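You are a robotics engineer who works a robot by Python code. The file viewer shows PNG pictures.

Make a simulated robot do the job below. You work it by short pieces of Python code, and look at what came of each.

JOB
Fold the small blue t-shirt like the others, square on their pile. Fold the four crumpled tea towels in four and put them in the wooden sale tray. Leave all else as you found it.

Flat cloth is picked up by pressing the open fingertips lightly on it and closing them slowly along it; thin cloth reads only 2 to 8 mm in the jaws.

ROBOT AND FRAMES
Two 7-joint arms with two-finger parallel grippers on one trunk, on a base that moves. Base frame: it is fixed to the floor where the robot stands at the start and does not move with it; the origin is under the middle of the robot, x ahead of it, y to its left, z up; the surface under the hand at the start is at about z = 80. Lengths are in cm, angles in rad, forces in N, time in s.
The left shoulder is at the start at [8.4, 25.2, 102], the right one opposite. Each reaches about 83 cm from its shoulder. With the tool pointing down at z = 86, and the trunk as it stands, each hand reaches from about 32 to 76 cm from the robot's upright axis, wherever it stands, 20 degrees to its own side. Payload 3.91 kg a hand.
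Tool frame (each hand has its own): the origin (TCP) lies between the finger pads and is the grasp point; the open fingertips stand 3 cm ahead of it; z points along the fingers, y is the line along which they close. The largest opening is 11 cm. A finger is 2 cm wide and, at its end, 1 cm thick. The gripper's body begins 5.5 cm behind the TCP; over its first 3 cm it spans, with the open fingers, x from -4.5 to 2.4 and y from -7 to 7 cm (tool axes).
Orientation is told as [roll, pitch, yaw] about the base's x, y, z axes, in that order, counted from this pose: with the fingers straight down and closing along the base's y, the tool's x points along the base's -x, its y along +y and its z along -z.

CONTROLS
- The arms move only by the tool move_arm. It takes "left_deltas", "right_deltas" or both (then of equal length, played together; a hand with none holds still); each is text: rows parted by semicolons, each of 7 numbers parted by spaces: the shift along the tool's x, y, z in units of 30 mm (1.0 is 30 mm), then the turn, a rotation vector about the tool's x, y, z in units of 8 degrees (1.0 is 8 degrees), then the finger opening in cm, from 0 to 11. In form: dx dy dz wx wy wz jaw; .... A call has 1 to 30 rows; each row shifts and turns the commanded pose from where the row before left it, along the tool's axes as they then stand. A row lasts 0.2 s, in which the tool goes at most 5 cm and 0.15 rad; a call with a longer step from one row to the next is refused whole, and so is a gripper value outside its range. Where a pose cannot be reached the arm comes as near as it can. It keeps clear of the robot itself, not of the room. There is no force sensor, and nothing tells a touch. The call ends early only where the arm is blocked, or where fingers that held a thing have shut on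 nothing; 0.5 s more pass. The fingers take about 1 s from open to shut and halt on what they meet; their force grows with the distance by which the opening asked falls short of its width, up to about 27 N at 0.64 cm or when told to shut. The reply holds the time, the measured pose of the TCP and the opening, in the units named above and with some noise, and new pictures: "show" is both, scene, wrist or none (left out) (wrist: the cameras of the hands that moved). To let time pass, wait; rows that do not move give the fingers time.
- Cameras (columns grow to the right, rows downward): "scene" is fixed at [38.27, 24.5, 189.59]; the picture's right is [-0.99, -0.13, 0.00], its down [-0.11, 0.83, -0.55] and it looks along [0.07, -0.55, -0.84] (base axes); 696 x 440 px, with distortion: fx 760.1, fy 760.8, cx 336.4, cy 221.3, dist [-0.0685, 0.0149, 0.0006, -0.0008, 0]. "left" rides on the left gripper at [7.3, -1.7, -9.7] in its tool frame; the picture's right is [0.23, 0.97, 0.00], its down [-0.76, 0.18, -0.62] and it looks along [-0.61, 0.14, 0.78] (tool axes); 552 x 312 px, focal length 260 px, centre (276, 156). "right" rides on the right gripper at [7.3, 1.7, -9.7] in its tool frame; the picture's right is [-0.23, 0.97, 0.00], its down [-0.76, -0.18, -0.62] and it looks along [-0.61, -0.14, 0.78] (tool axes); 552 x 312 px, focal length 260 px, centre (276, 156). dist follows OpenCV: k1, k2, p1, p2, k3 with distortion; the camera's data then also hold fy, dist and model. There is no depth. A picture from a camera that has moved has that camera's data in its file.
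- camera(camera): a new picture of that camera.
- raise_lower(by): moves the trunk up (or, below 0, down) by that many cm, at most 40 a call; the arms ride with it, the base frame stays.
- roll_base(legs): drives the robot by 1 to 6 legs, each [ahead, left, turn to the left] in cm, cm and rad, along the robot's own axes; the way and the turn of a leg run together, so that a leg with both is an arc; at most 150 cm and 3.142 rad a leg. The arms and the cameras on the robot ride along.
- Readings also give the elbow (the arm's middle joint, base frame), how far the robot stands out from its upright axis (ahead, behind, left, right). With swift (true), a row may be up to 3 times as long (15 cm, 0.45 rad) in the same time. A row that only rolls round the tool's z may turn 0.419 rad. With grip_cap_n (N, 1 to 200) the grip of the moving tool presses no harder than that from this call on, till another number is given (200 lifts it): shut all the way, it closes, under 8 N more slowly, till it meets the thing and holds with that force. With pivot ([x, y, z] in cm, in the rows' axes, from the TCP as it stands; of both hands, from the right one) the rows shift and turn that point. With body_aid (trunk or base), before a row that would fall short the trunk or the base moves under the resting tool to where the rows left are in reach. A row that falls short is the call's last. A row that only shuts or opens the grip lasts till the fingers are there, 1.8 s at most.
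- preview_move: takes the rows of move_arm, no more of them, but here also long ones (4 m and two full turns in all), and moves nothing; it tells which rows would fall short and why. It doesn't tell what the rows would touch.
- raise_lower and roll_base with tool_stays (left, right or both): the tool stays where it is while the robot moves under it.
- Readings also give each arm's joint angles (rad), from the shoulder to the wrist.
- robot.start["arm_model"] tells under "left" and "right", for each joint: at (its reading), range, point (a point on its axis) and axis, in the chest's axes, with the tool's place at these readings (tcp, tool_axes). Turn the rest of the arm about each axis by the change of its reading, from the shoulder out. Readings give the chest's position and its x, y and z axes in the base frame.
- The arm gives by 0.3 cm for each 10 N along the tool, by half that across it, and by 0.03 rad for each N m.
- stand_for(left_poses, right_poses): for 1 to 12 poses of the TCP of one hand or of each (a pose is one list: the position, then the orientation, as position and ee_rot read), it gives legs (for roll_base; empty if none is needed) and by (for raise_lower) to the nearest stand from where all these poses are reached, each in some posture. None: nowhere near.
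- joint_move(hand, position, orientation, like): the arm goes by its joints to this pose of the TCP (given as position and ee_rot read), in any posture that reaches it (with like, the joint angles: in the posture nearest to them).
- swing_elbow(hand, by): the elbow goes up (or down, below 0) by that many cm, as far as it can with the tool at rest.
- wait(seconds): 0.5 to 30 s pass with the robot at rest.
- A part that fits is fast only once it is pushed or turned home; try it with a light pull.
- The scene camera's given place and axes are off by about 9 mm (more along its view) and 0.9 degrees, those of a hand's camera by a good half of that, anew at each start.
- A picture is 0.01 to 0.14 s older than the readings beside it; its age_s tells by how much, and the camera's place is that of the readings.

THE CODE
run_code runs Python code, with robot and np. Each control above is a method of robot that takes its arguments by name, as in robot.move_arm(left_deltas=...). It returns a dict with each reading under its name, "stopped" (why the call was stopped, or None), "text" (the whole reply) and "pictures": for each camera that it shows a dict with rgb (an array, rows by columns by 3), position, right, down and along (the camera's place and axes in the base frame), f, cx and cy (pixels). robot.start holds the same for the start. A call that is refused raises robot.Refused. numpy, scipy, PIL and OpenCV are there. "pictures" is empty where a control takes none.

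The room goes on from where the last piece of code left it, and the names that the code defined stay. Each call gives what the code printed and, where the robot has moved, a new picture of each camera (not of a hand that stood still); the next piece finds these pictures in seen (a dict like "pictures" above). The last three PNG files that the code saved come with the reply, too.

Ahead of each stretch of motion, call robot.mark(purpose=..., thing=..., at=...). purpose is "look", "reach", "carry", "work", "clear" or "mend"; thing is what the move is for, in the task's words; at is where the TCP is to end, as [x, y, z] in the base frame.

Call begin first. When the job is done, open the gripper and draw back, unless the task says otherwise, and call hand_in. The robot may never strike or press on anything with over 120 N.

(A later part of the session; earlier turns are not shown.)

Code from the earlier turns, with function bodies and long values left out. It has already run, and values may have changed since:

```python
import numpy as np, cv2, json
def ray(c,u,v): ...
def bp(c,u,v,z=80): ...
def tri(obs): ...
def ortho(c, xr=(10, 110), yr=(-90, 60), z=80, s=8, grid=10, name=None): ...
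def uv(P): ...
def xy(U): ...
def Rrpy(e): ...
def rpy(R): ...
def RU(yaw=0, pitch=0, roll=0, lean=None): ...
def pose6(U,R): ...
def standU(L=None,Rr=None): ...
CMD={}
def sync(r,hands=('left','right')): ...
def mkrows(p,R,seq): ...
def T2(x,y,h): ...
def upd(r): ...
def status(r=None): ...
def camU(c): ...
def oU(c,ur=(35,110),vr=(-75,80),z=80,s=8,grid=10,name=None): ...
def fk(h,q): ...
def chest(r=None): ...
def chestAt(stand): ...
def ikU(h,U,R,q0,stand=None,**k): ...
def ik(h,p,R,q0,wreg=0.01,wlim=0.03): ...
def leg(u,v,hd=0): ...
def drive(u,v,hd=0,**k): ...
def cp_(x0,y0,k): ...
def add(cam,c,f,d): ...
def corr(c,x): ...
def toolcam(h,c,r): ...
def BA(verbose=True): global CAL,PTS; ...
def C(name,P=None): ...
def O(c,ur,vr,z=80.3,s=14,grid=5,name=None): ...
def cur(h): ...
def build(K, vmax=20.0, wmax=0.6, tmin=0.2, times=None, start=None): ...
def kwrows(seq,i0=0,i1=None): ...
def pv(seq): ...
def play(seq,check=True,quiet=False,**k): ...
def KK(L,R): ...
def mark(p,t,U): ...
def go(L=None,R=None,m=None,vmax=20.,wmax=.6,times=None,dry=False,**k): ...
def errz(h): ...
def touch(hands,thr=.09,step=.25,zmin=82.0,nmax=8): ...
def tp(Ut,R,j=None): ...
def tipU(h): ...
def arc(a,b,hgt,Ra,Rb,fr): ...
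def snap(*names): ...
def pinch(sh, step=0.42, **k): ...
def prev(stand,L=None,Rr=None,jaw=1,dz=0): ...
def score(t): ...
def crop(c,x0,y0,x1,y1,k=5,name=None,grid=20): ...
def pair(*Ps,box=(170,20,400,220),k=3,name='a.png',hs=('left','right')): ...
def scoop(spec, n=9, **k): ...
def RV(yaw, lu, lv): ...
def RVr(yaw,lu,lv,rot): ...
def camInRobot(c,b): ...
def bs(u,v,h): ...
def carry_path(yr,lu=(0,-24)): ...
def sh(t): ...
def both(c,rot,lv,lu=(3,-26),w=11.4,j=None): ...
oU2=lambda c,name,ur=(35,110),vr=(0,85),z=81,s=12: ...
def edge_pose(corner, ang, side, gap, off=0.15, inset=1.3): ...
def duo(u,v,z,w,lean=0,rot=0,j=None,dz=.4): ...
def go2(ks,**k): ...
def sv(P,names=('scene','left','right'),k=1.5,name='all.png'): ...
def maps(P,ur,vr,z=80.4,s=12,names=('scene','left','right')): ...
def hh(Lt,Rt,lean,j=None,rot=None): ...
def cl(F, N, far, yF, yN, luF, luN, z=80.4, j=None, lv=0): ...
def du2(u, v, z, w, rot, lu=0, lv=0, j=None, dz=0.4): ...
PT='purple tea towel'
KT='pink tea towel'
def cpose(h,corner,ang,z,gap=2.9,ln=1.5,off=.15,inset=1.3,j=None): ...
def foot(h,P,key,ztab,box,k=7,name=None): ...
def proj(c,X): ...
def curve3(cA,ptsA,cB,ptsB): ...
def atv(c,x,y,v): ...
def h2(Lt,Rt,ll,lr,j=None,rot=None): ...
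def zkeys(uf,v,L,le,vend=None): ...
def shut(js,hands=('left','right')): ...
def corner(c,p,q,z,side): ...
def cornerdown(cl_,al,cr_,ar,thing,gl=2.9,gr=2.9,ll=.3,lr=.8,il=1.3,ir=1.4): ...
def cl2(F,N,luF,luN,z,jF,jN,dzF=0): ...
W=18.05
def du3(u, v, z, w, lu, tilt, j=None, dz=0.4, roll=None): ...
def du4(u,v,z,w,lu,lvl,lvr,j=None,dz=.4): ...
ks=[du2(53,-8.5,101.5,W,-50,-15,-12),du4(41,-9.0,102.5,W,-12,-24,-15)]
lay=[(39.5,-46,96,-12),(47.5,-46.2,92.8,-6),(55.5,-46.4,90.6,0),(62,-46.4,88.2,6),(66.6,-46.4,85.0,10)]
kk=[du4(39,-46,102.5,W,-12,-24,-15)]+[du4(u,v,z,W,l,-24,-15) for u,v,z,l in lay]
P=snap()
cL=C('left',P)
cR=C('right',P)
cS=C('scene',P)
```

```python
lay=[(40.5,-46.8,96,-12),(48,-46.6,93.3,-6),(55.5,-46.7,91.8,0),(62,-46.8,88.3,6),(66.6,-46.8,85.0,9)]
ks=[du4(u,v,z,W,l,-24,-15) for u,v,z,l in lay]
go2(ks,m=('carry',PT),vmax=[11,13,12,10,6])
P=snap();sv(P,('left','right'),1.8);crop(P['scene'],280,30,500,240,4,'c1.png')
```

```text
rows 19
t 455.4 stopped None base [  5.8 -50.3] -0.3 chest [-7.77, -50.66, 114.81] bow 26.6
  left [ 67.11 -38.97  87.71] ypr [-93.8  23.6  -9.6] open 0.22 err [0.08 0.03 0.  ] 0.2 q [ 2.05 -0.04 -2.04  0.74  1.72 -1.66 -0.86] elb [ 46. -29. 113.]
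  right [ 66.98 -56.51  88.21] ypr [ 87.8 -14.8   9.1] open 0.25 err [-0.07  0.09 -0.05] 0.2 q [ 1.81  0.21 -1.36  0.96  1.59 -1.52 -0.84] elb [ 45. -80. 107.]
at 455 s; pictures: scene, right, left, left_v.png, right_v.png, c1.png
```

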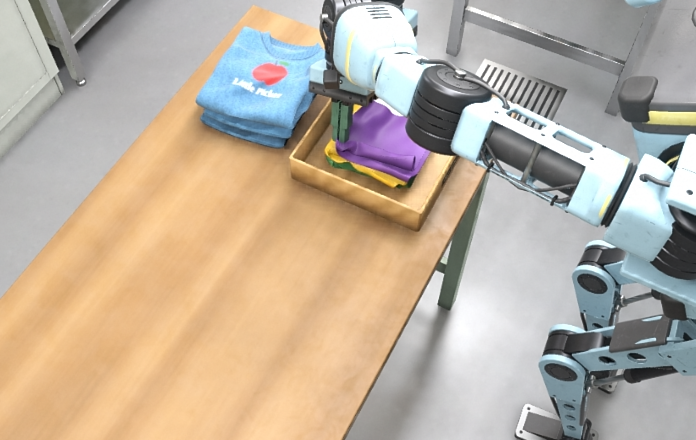

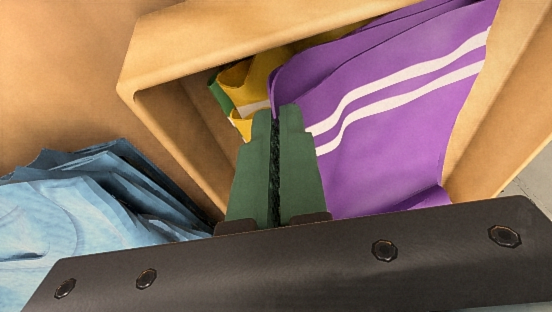

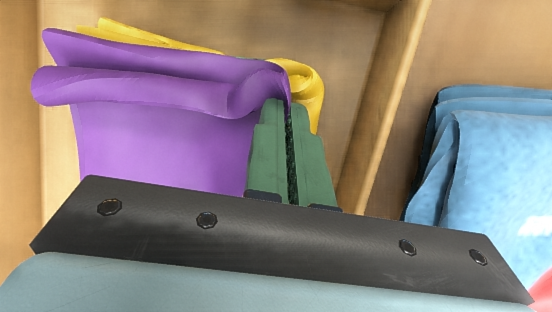

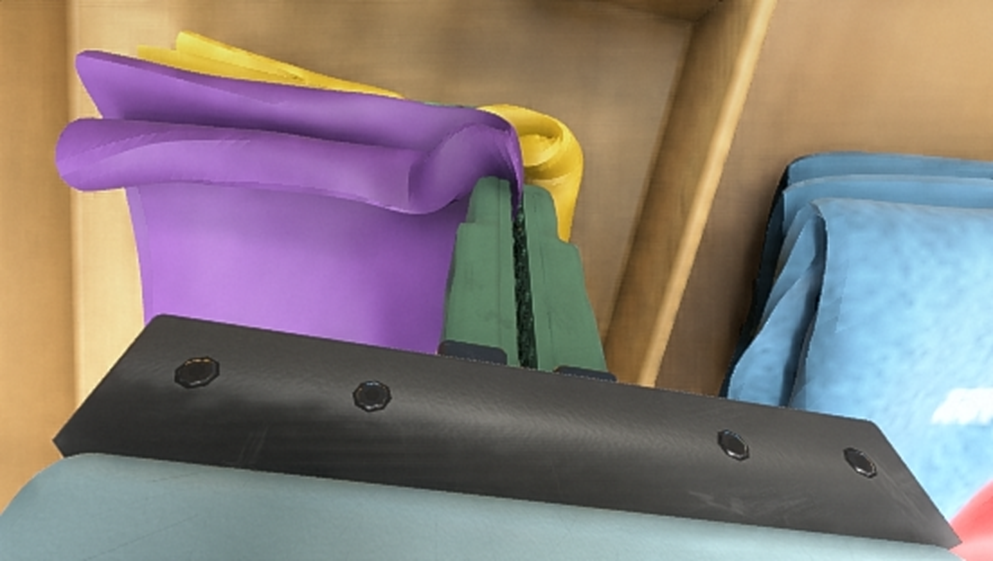

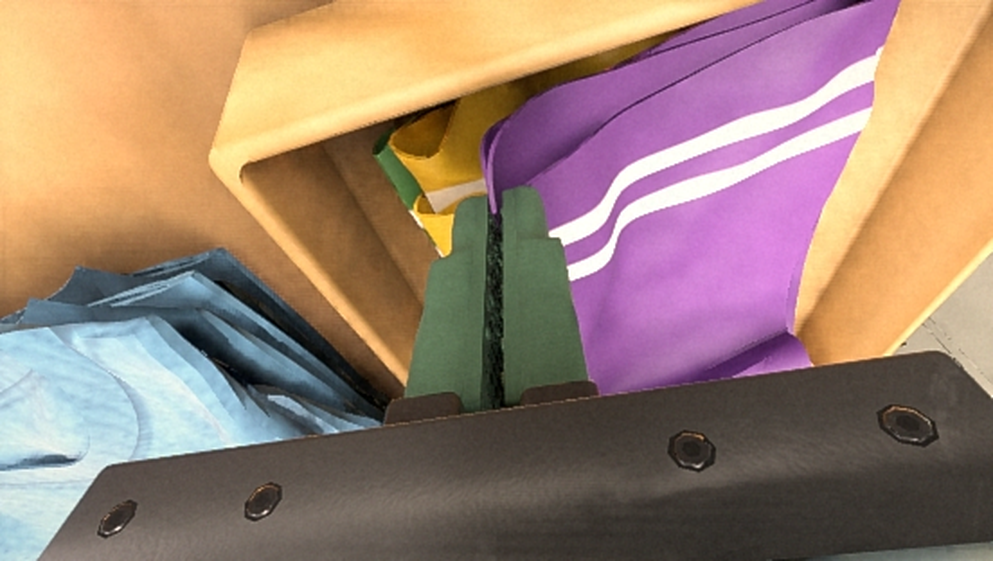

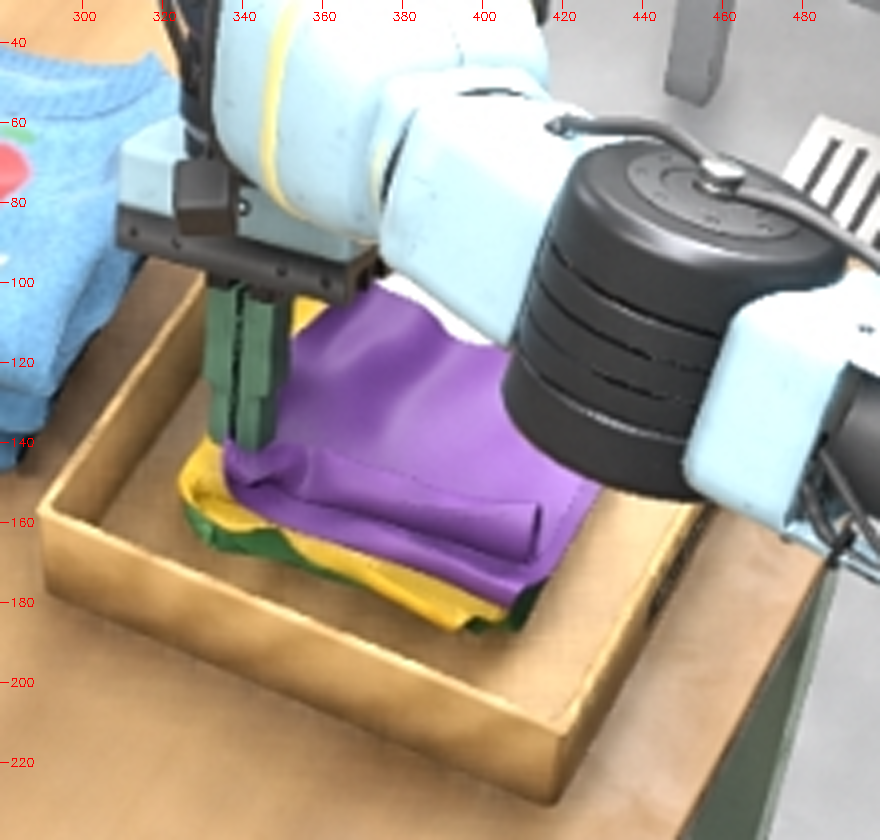

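```python
ks=[du4(67.3,-46.8,84.8,W,9,-24,-15,j=1.3),du4(67.9,-46.8,85.3,W,7,-22,-14,j=2.6),du4(67,-47,89.5,W,3,-15,-10,j=2.9),du4(61,-49,93,W,0,-5,-5,j=2.9)]
go2(ks,m=('clear',PT),times=[.4,.3,.5,.55])
P=snap();sv(P,('left','right'),1.8);crop(P['scene'],280,30,500,240,4,'c1.png')
```

```text
rows 9
t 457.7 stopped None base [  5.8 -50.3] -0.3 chest [-7.71, -50.65, 114.64] bow 26.7
  left [ 61.01 -40.2   96.03] ypr [-89.8   5.1   0. ] open 2.91 err [0.01 0.04 0.04] 0.2 q [ 2.3   0.34 -1.92  1.48  1.8  -1.42 -0.49] elb [ 44. -17. 121.]
  right [ 60.93 -58.18  96.37] ypr [89.8 -5.   0.1] open 2.94 err [-0.07  0.11 -0.02] 0.2 q [ 1.96  0.39 -1.41  1.5   1.53 -1.62 -0.48] elb [ 44. -85. 112.]
at 458 s; pictures: scene, right, left, left_v.png, right_v.png, c1.png
```

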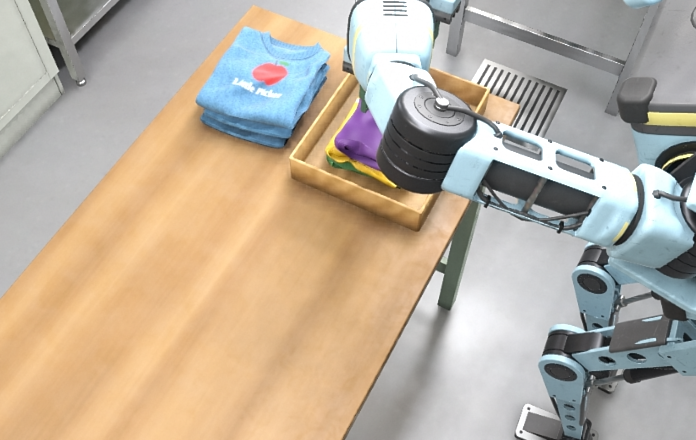

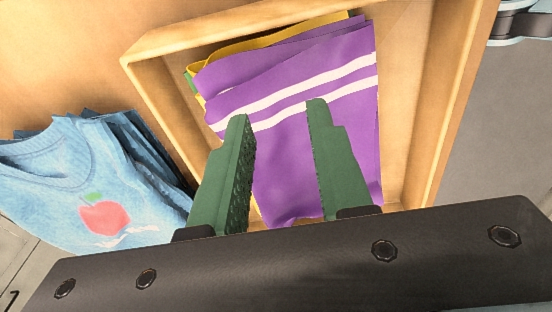

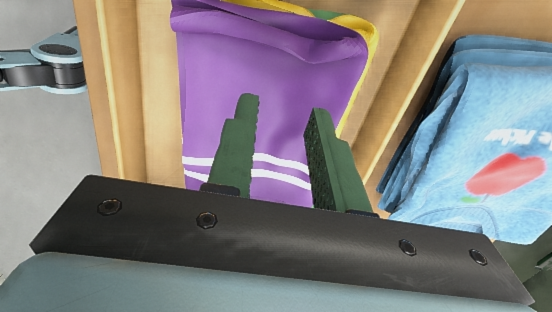

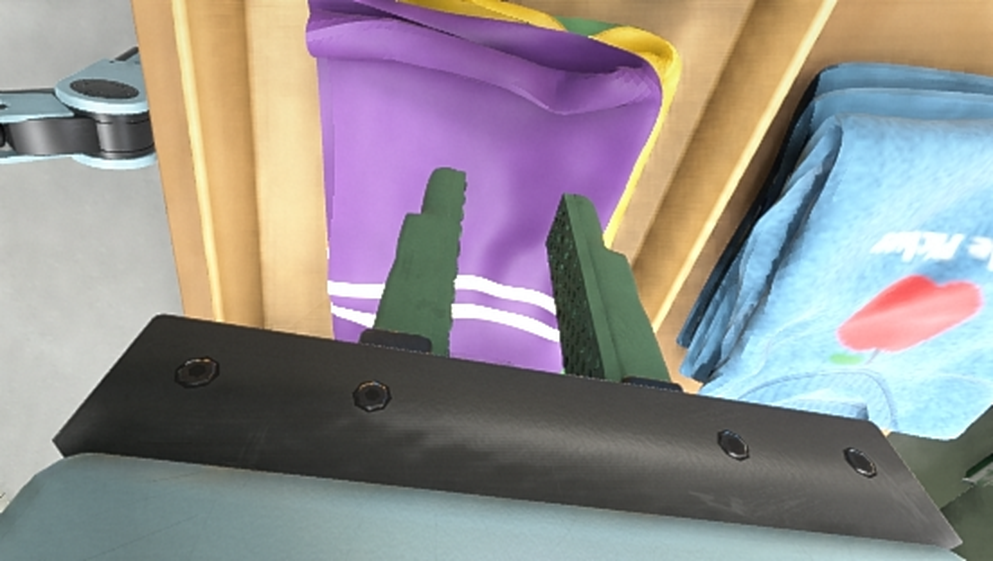

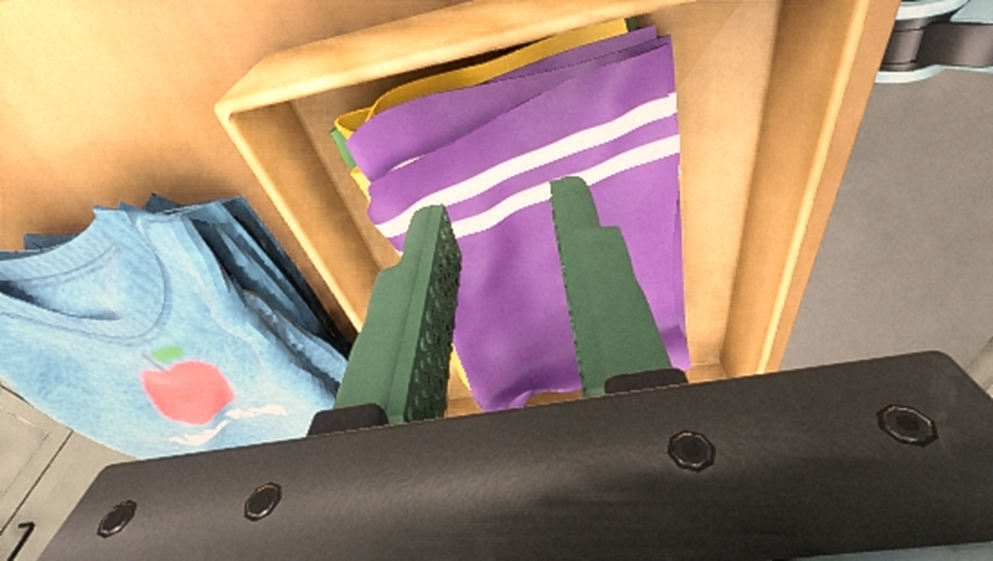

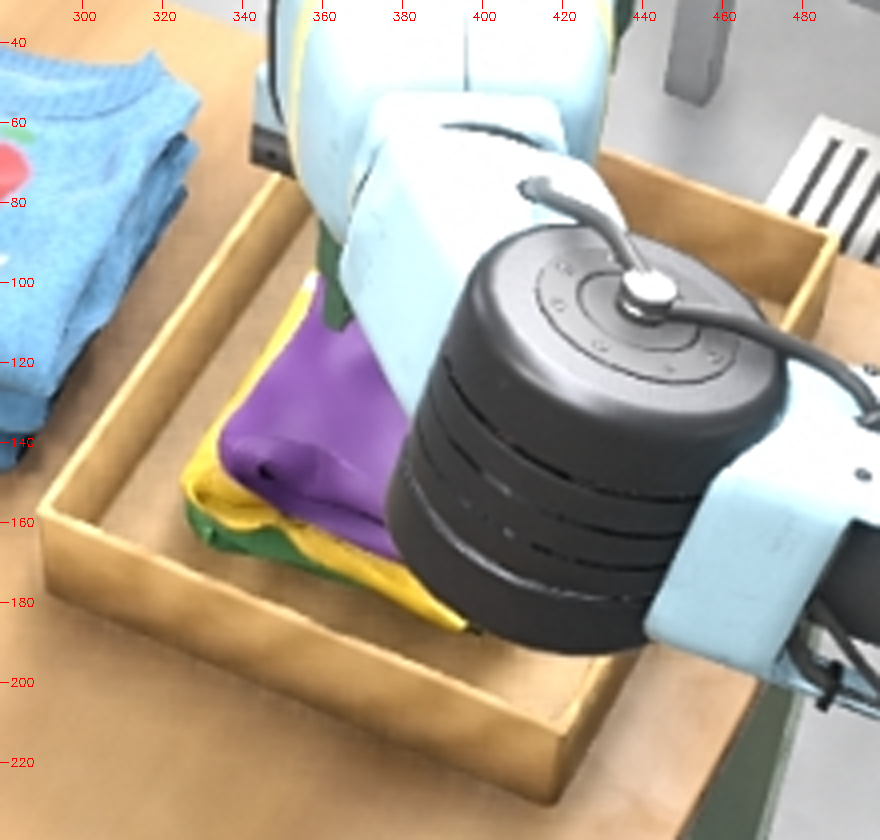

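```python
k=du2(56,-48,99.5,17,0,0,j=2.9)
go2([k],m=('clear',PT),vmax=14)
P=snap();crop(P['left'],200,0,450,200,4,'c1.png');crop(P['right'],110,0,360,210,4,'c2.png');maps(P,(45,75),(-64,-27),83.2,22,names=('left',))
```

```text
rows 4
t 459.5 stopped None base [  5.8 -50.3] -0.3 chest [-7.75, -50.65, 114.72] bow 26.6
  left [ 55.95 -39.46 102.46] ypr [-90.   -0.2   0. ] open 2.91 err [-0.05  0.04 -0.04] 0.2 q [ 2.4   0.48 -1.82  1.72  1.88 -1.45 -0.39] elb [ 42. -12. 124.]
  right [ 55.93 -56.4  102.88] ypr [90.   0.1  0.1] open 2.94 err [-0.07  0.1  -0.02] 0.2 q [ 2.08  0.36 -1.39  1.63  1.63 -1.77 -0.29] elb [ 44. -84. 116.]
at 460 s; pictures: scene, right, left, c1.png, c2.png, o_left.png
```

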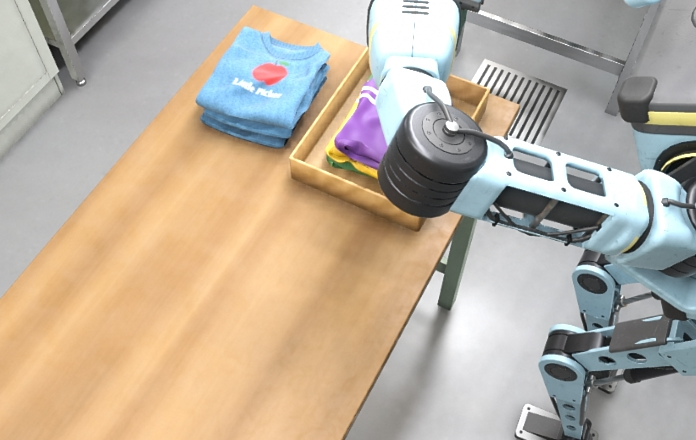

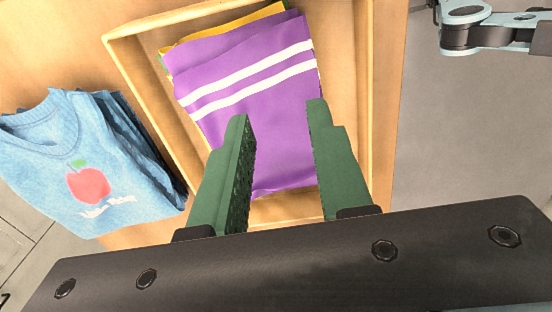

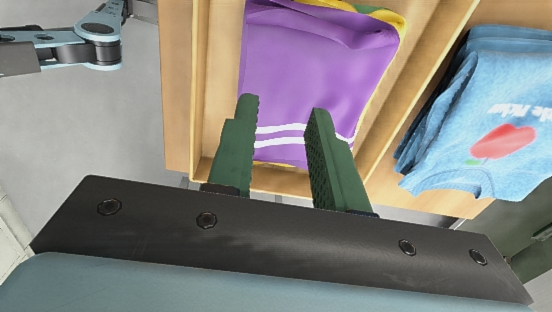

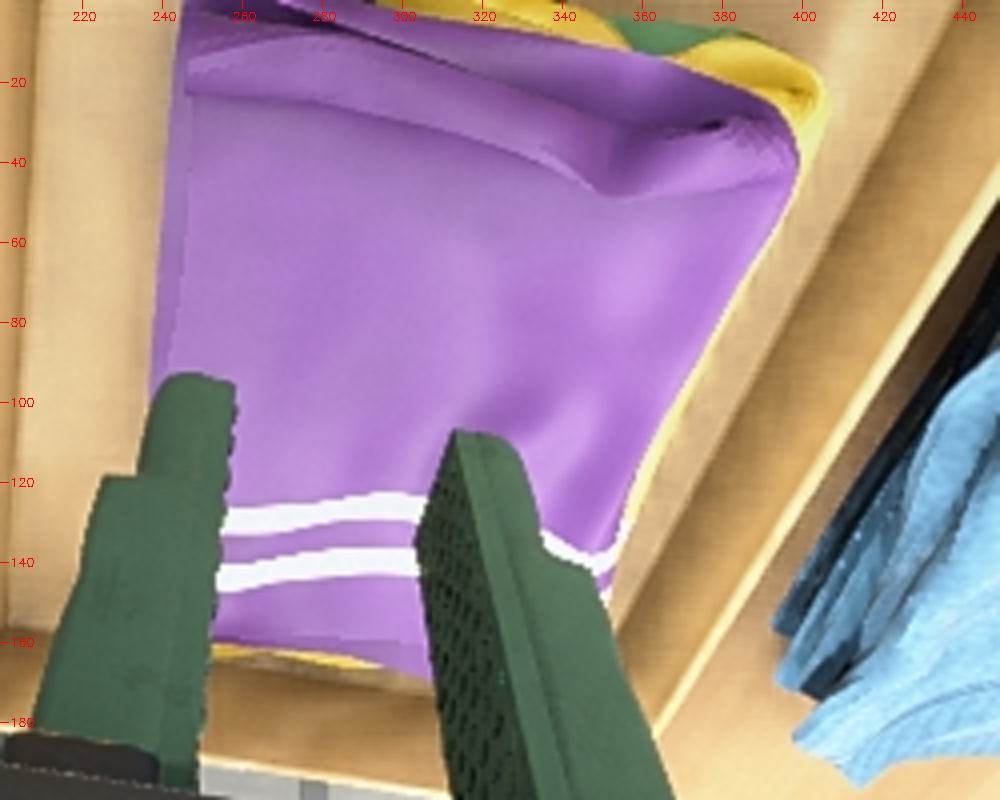

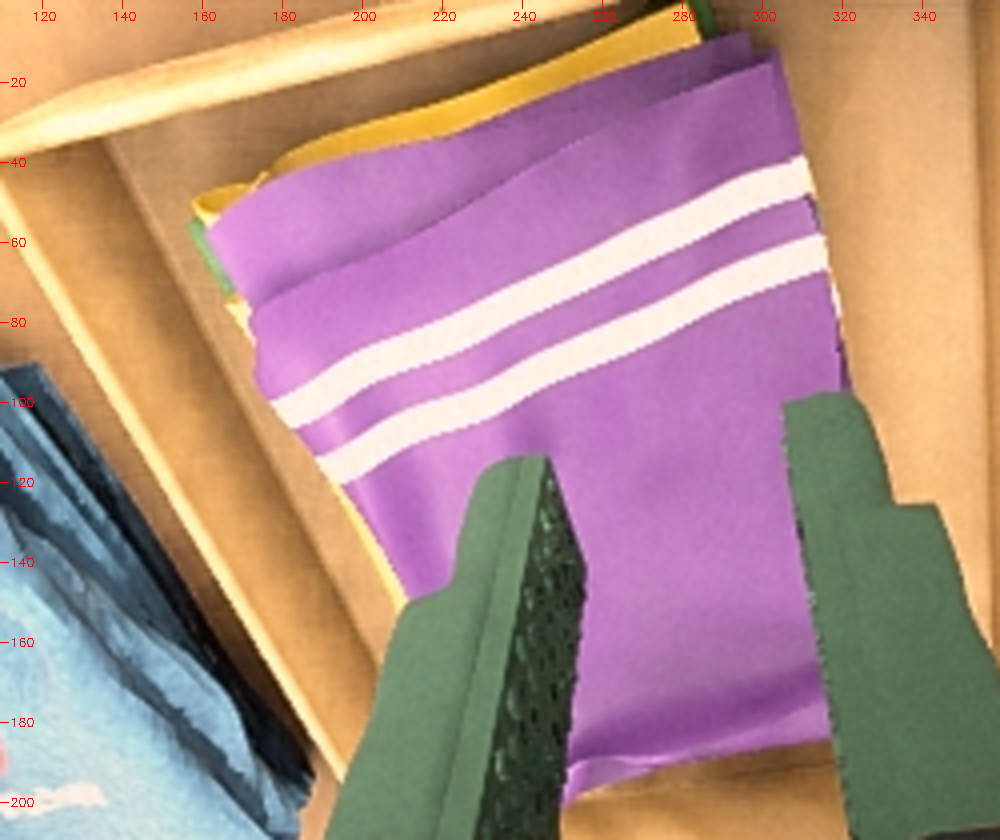

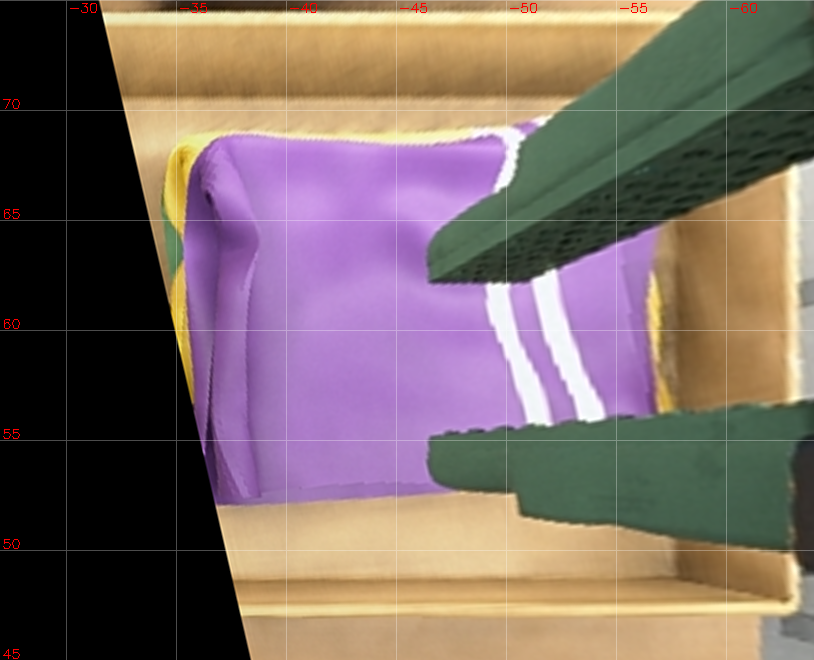

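```python
mark('reach',KT,(63,66,102))
r=drive(12.5,55,0)
P=snap();sv(P,('left','right'),1.8);crop(P['scene'],280,30,500,240,4,'c1.png')
```

```text
t 469.2 stopped None base [13.8 56.4] -0.7 chest [36.81, 46.65, 114.74] bow 26.6
  left [ 63.37  66.96 102.51] ypr [-90.5  -0.3   0.1] open 2.91 err [0. 0. 0.] 0.0 q [ 2.4   0.48 -1.82  1.72  1.88 -1.45 -0.39] elb [ 49.  94. 124.]
  right [ 63.19  49.99 102.93] ypr [89.6  0.1  0.1] open 2.94 err [0. 0. 0.] 0.0 q [ 2.08  0.36 -1.39  1.63  1.63 -1.77 -0.29] elb [ 52.  22. 116.]
at 469 s; pictures: scene, right, left, left_v.png, right_v.png, c1.png
```

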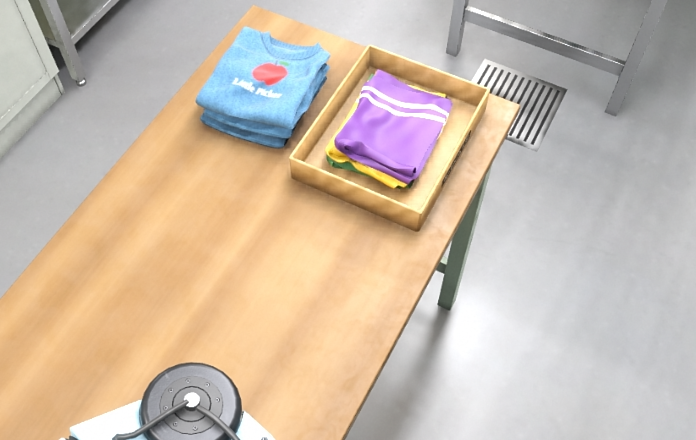

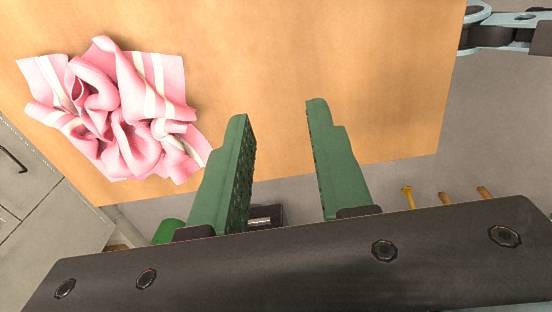

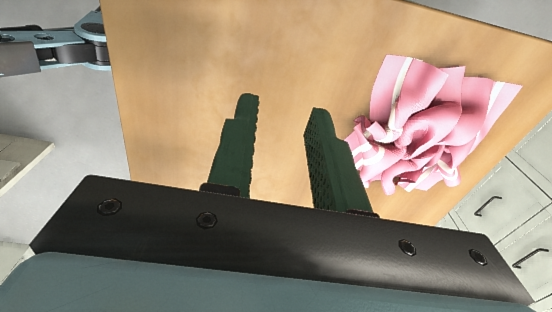

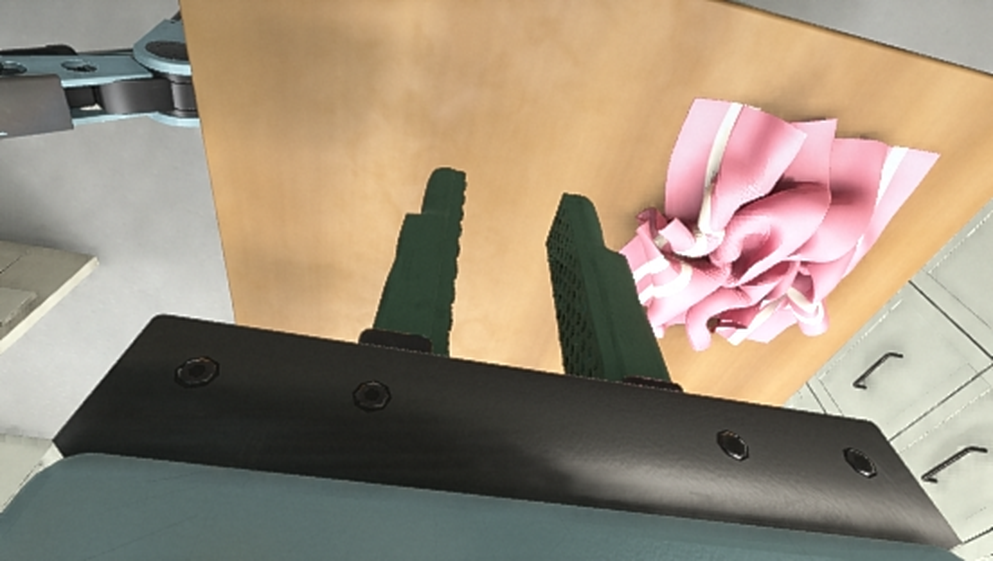

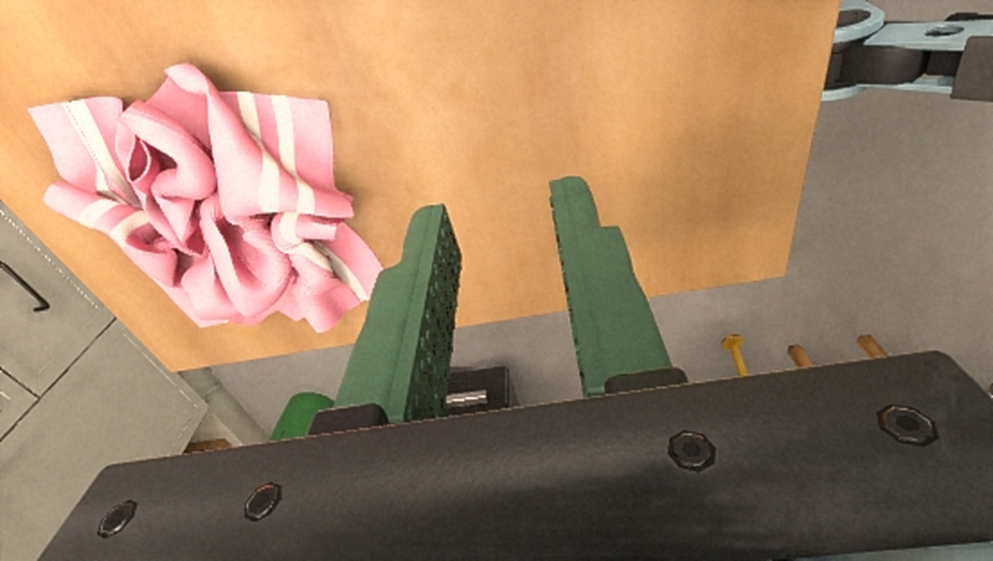

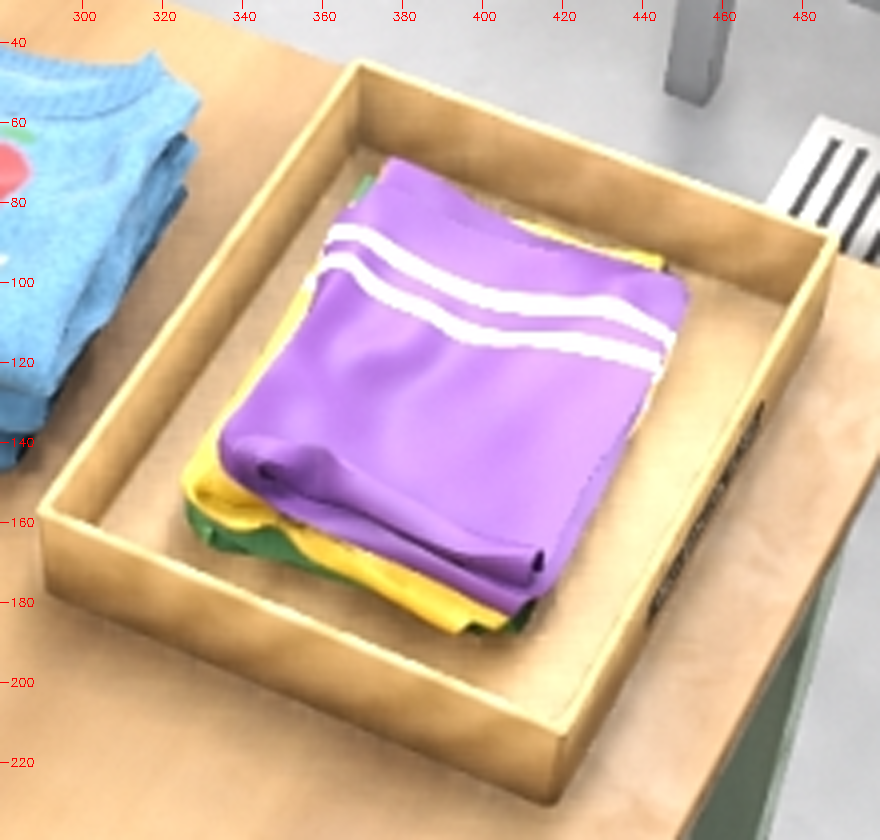

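```python
cL=C('left',P);cR=C('right',P)
cl_,al=corner(cL,(386.5,54.5),(375,80),80.15,1);cr_,ar=corner(cR,(182,56),(185,90),80.6,-1)
kl,nl=cpose('left',cl_,al,86,ln=.3);kr,nr=cpose('right',cr_,ar,86.4,ln=1)
go([kl],[kr],dry=True)
go([kl],[kr],m=('reach',KT),vmax=16)
P=snap('left','right');foot('left',P,kl,80.15,(230,25,370,155),6);foot('right',P,kr,80.6,(190,35,330,165),6)
```

```text
[77.   67.14 80.15] [77.1  63.84 80.15] 181.6
[74.61 50.04 80.6 ] [76.14 54.04 80.6 ] 159.0
6 every row is in reach
rows 7
t 471.1 stopped None base [13.8 56.4] -0.7 chest [36.87, 46.61, 114.71] bow 26.7
  left [78.34 65.88 88.94] ypr [-88.5   0.2   0. ] open 2.91 err [ 0.01  0.   -0.06] 0.4 q [ 2.06  0.14 -1.86  0.86  1.78 -1.37 -0.84] elb [ 54.  83. 114.]
  right [76.35 50.76 89.37] ypr [68.8 -0.2 -1. ] open 2.94 err [ 0.1  -0.05 -0.03] 0.3 q [ 1.91  0.1  -1.5   0.92  1.42 -1.53 -0.39] elb [ 53.  31. 110.]
at 471 s; pictures: scene, right, left, f_left.png, f_right.png
```

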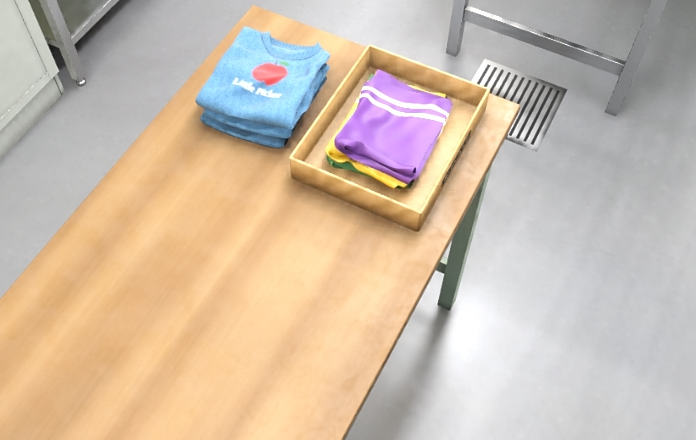

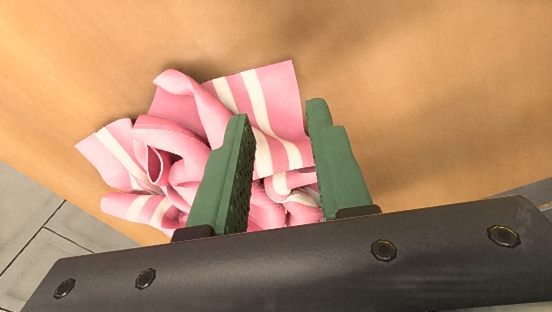

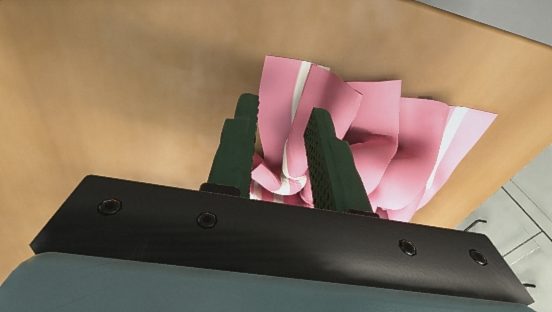

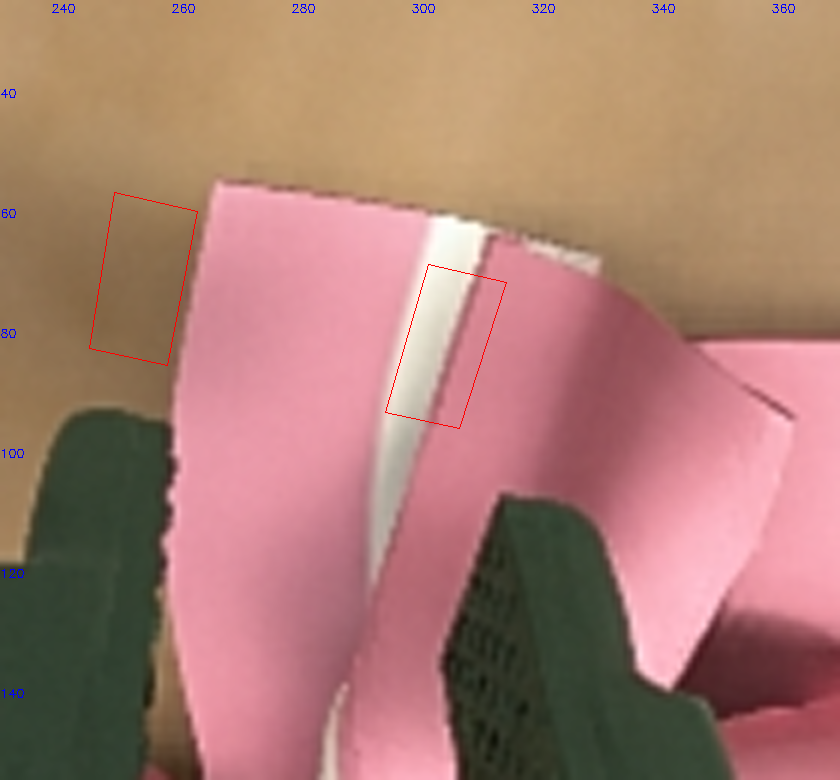

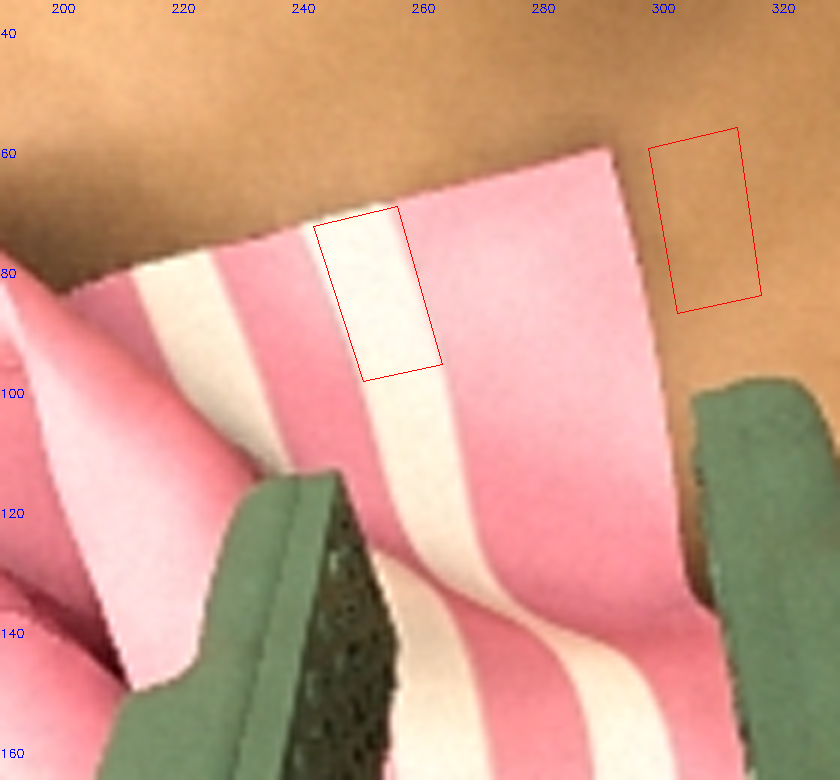

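```python
cL2=C('left',P);cR2=C('right',P)
cl_,al=corner(cL2,(265.5,54.5),(259,88),80.15,1);cr_,ar=corner(cR2,(291,59),(299,92),80.6,-1)
print(tri([(cL,413,59),(cL2,312,63.5)]))
L=[cpose('left',cl_,al,z,2.8,ln=.4,off=o,inset=1.35)[0] for z,o in((82,.7),(80.5,.65),(80.45,.15),(80.1,.15))]
R=[cpose('right',cr_,ar,z,2.9,ln=1.3,inset=1.5)[0] for z in(82.4,81.2,80.9,80.5)]
go(L,R,m=('reach',KT),vmax=[9,5,3,3])
touch(['left','right'],thr=.09,step=.15,zmin=82.7)
nl=cpose('left',cl_,al,80)[1];nr=cpose('right',cr_,ar,80)[1]
P=snap('left','right');crop(P['left'],210,50,370,190,5,'c1.png');crop(P['right'],190,50,350,190,5,'c2.png')
```

```text
[77.01 67.25 80.15] [77.09 64.66 80.15] 181.9
[74.93 50.12 80.6 ] [75.7  52.45 80.6 ] 161.6
(array([80.45183439, 67.4097952 , 80.1352461 ]), [0.05940780583100487, 0.059407805831014786])
rows 6
t 472.7 stopped None base [13.8 56.4] -0.7 chest [36.82, 46.65, 114.69] bow 26.6
  left [78.27 65.93 83.36] ypr [-88.   -0.2   0.5] open 2.91 err [-0.01 -0.01  0.26] 0.2 q [ 1.97  0.12 -1.9   0.8   1.76 -1.27 -0.85] elb [ 53.  82. 110.]
  right [76.6  51.17 83.55] ypr [71.6  0.1 -1.3] open 2.97 err [0.03 0.01 0.05] 0.1 q [ 1.82  0.04 -1.52  0.81  1.36 -1.44 -0.49] elb [ 52.  33. 107.]
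{'left': (np.float64(83.1), np.float64(0.27)), 'right': (np.float64(83.42), np.float64(0.11))}
at 473 s; pictures: scene, right, left, c1.png, c2.png
```

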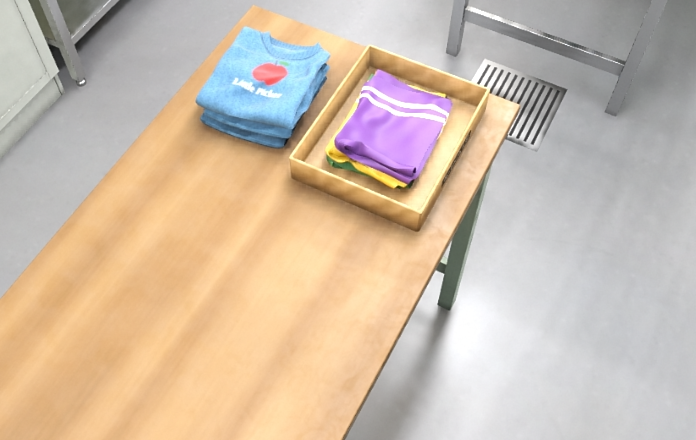

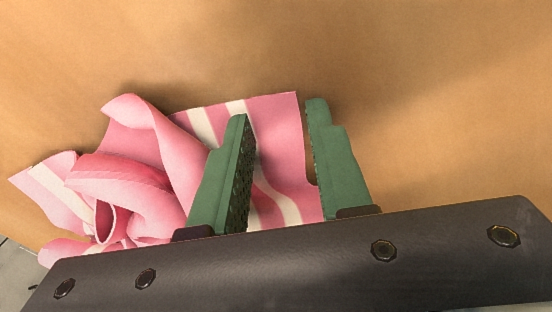

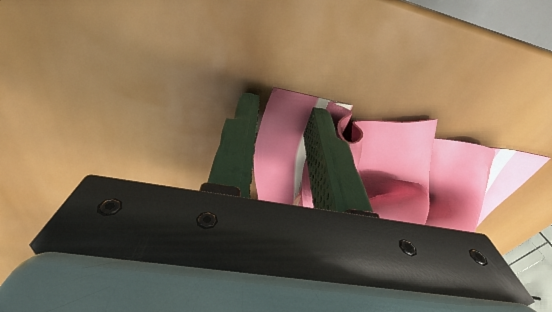

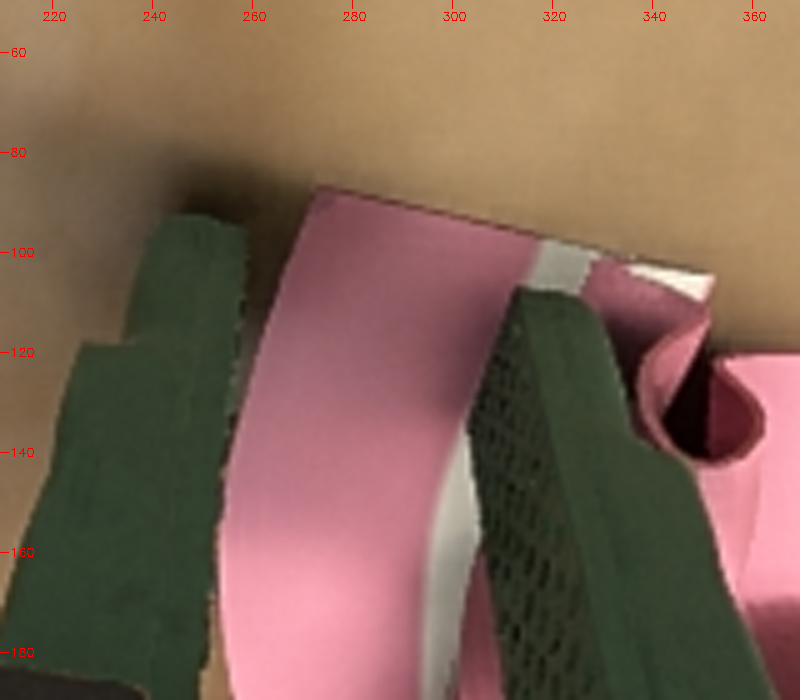

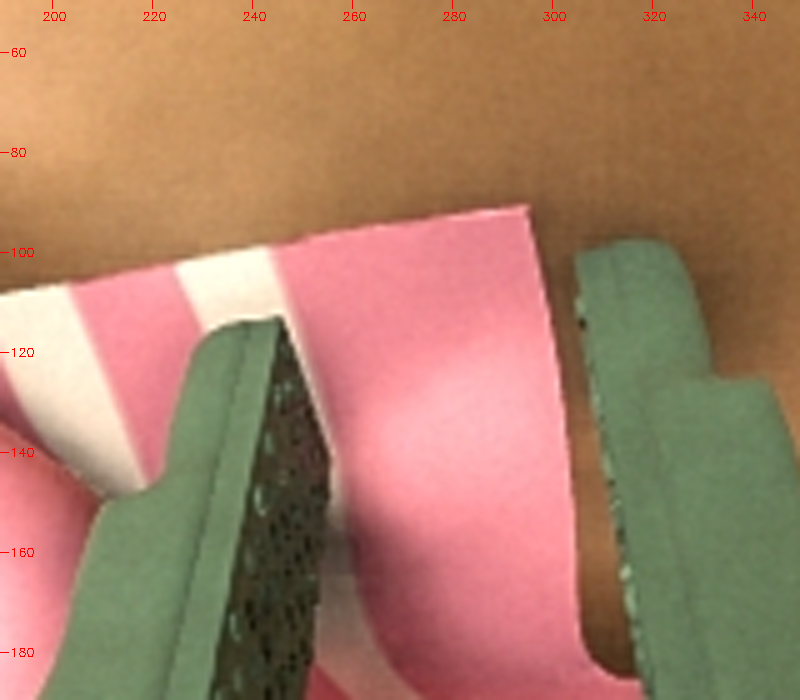

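```python
t=tipU('left');kL=tp(t+[0,0,.08],RU(-90+al-180,lean=(al,1.8)),CMD['left'][2])
CMD_old=CMD['left']
K={}
n=7
for h,d,k in(('left',nl,kL),('right',nr,cur('right'))):
    U,R,j=k;d3=np.r_[d,0.]
    K[h]=[(U+d3*min(j*(i+1)/n,j-.4)/2,R,j*(1-(i+1)/n)) for i in range(n)]
try: play(K,check=False)
except Exception as e: print(e)
P=snap('left','right');crop(P['left'],210,50,370,190,5,'c1.png');crop(P['right'],190,50,350,190,5,'c2.png')
```

```text
rows 7
t 479.9 stopped None base [13.8 56.4] -0.7 chest [36.8, 46.63, 114.65] bow 26.7
  left [77.09 65.91 83.34] ypr [-87.9   0.1   2.1] open 0.0 err [0.08 0.01 0.16] 0.4 q [ 1.99  0.17 -1.92  0.95  1.71 -1.23 -0.75] elb [ 53.  84. 111.]
  right [75.53 51.54 83.73] ypr [71.5  0.  -1.6] open 0.62 err [ 0.14 -0.01  0.31] 0.3 q [ 1.83  0.08 -1.56  0.9   1.38 -1.44 -0.42] elb [ 52.  31. 107.]
at 480 s; pictures: scene, right, left, c1.png, c2.png
```

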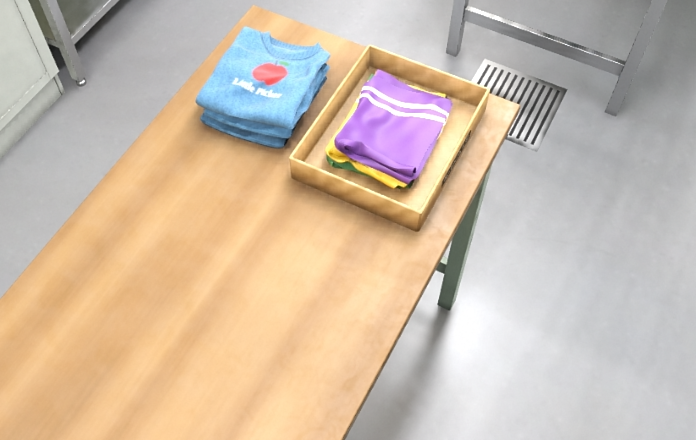

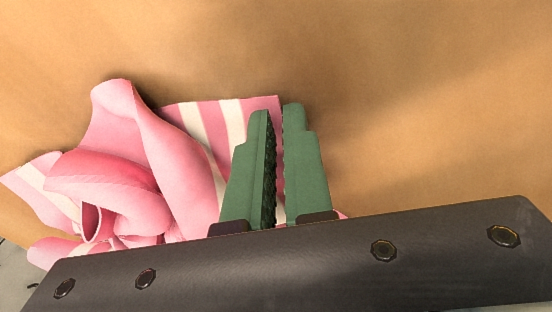

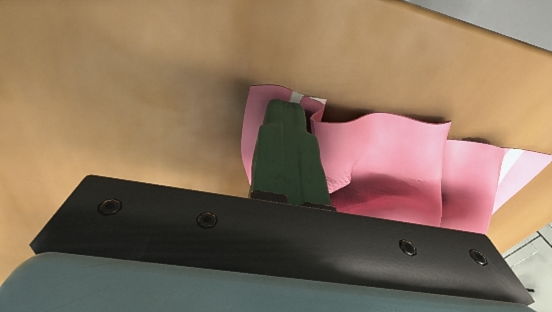

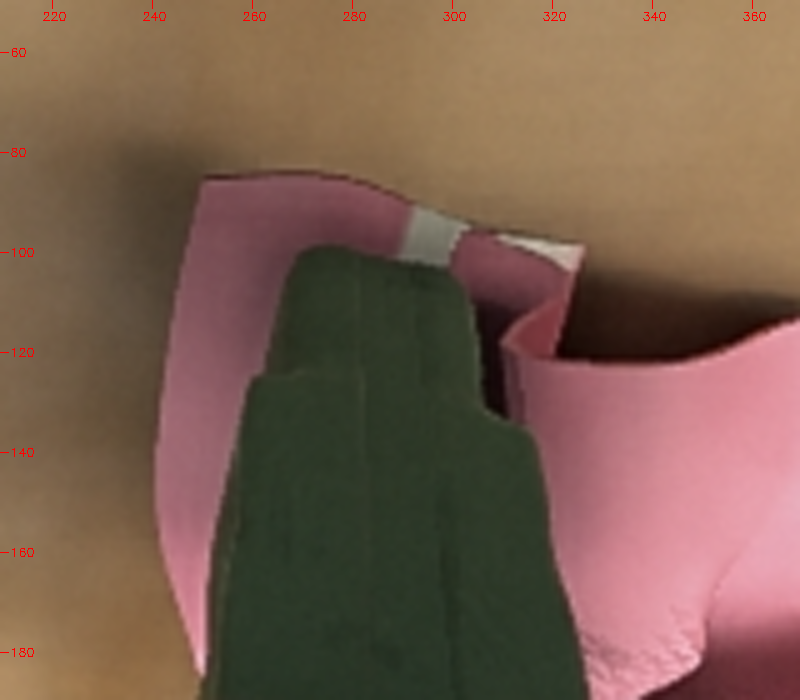

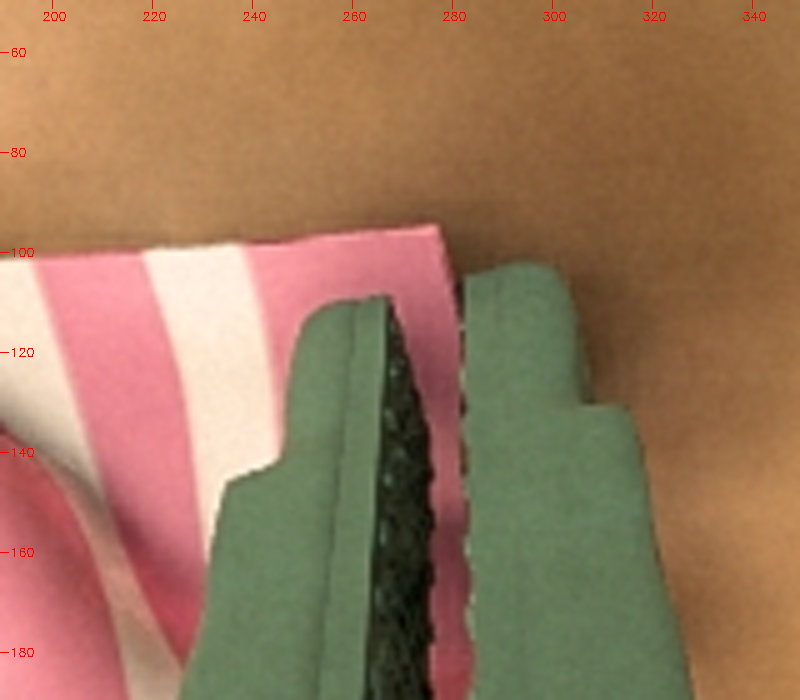

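```python
a=tipU('left');b=tipU('right');Ra=cur('left')[1];Rb=cur('right')[1]
L=[tp(a+[0,0,.8],Ra,0),tp(a+[-.5,0,3.3],Ra,4.0)];R=[tp(b+[0,0,.8],Rb,1.3),tp(b+[1.6,-.5,3.3],Rb,4.2)]
go(L,R,m=('mend',KT),times=[.2,.6])
P=snap('left','right');crop(P['left'],190,30,370,190,5,'c1.png');crop(P['right'],170,40,350,200,5,'c2.png')
```

```text
rows 4
t 481.2 stopped None base [13.8 56.4] -0.7 chest [36.87, 46.63, 114.71] bow 26.7
  left [76.53 65.92 86.47] ypr [-87.9  -0.2   1.8] open 4.03 err [ 0.02  0.01 -0.01] 0.3 q [ 2.05  0.2  -1.92  1.03  1.74 -1.27 -0.72] elb [ 53.  85. 113.]
  right [76.98 51.08 86.7 ] ypr [71.6 -0.1 -1.4] open 4.23 err [-0.    0.03 -0.02] 0.2 q [ 1.87  0.06 -1.52  0.84  1.4  -1.48 -0.48] elb [ 52.  32. 109.]
at 481 s; pictures: scene, right, left, c1.png, c2.png
```

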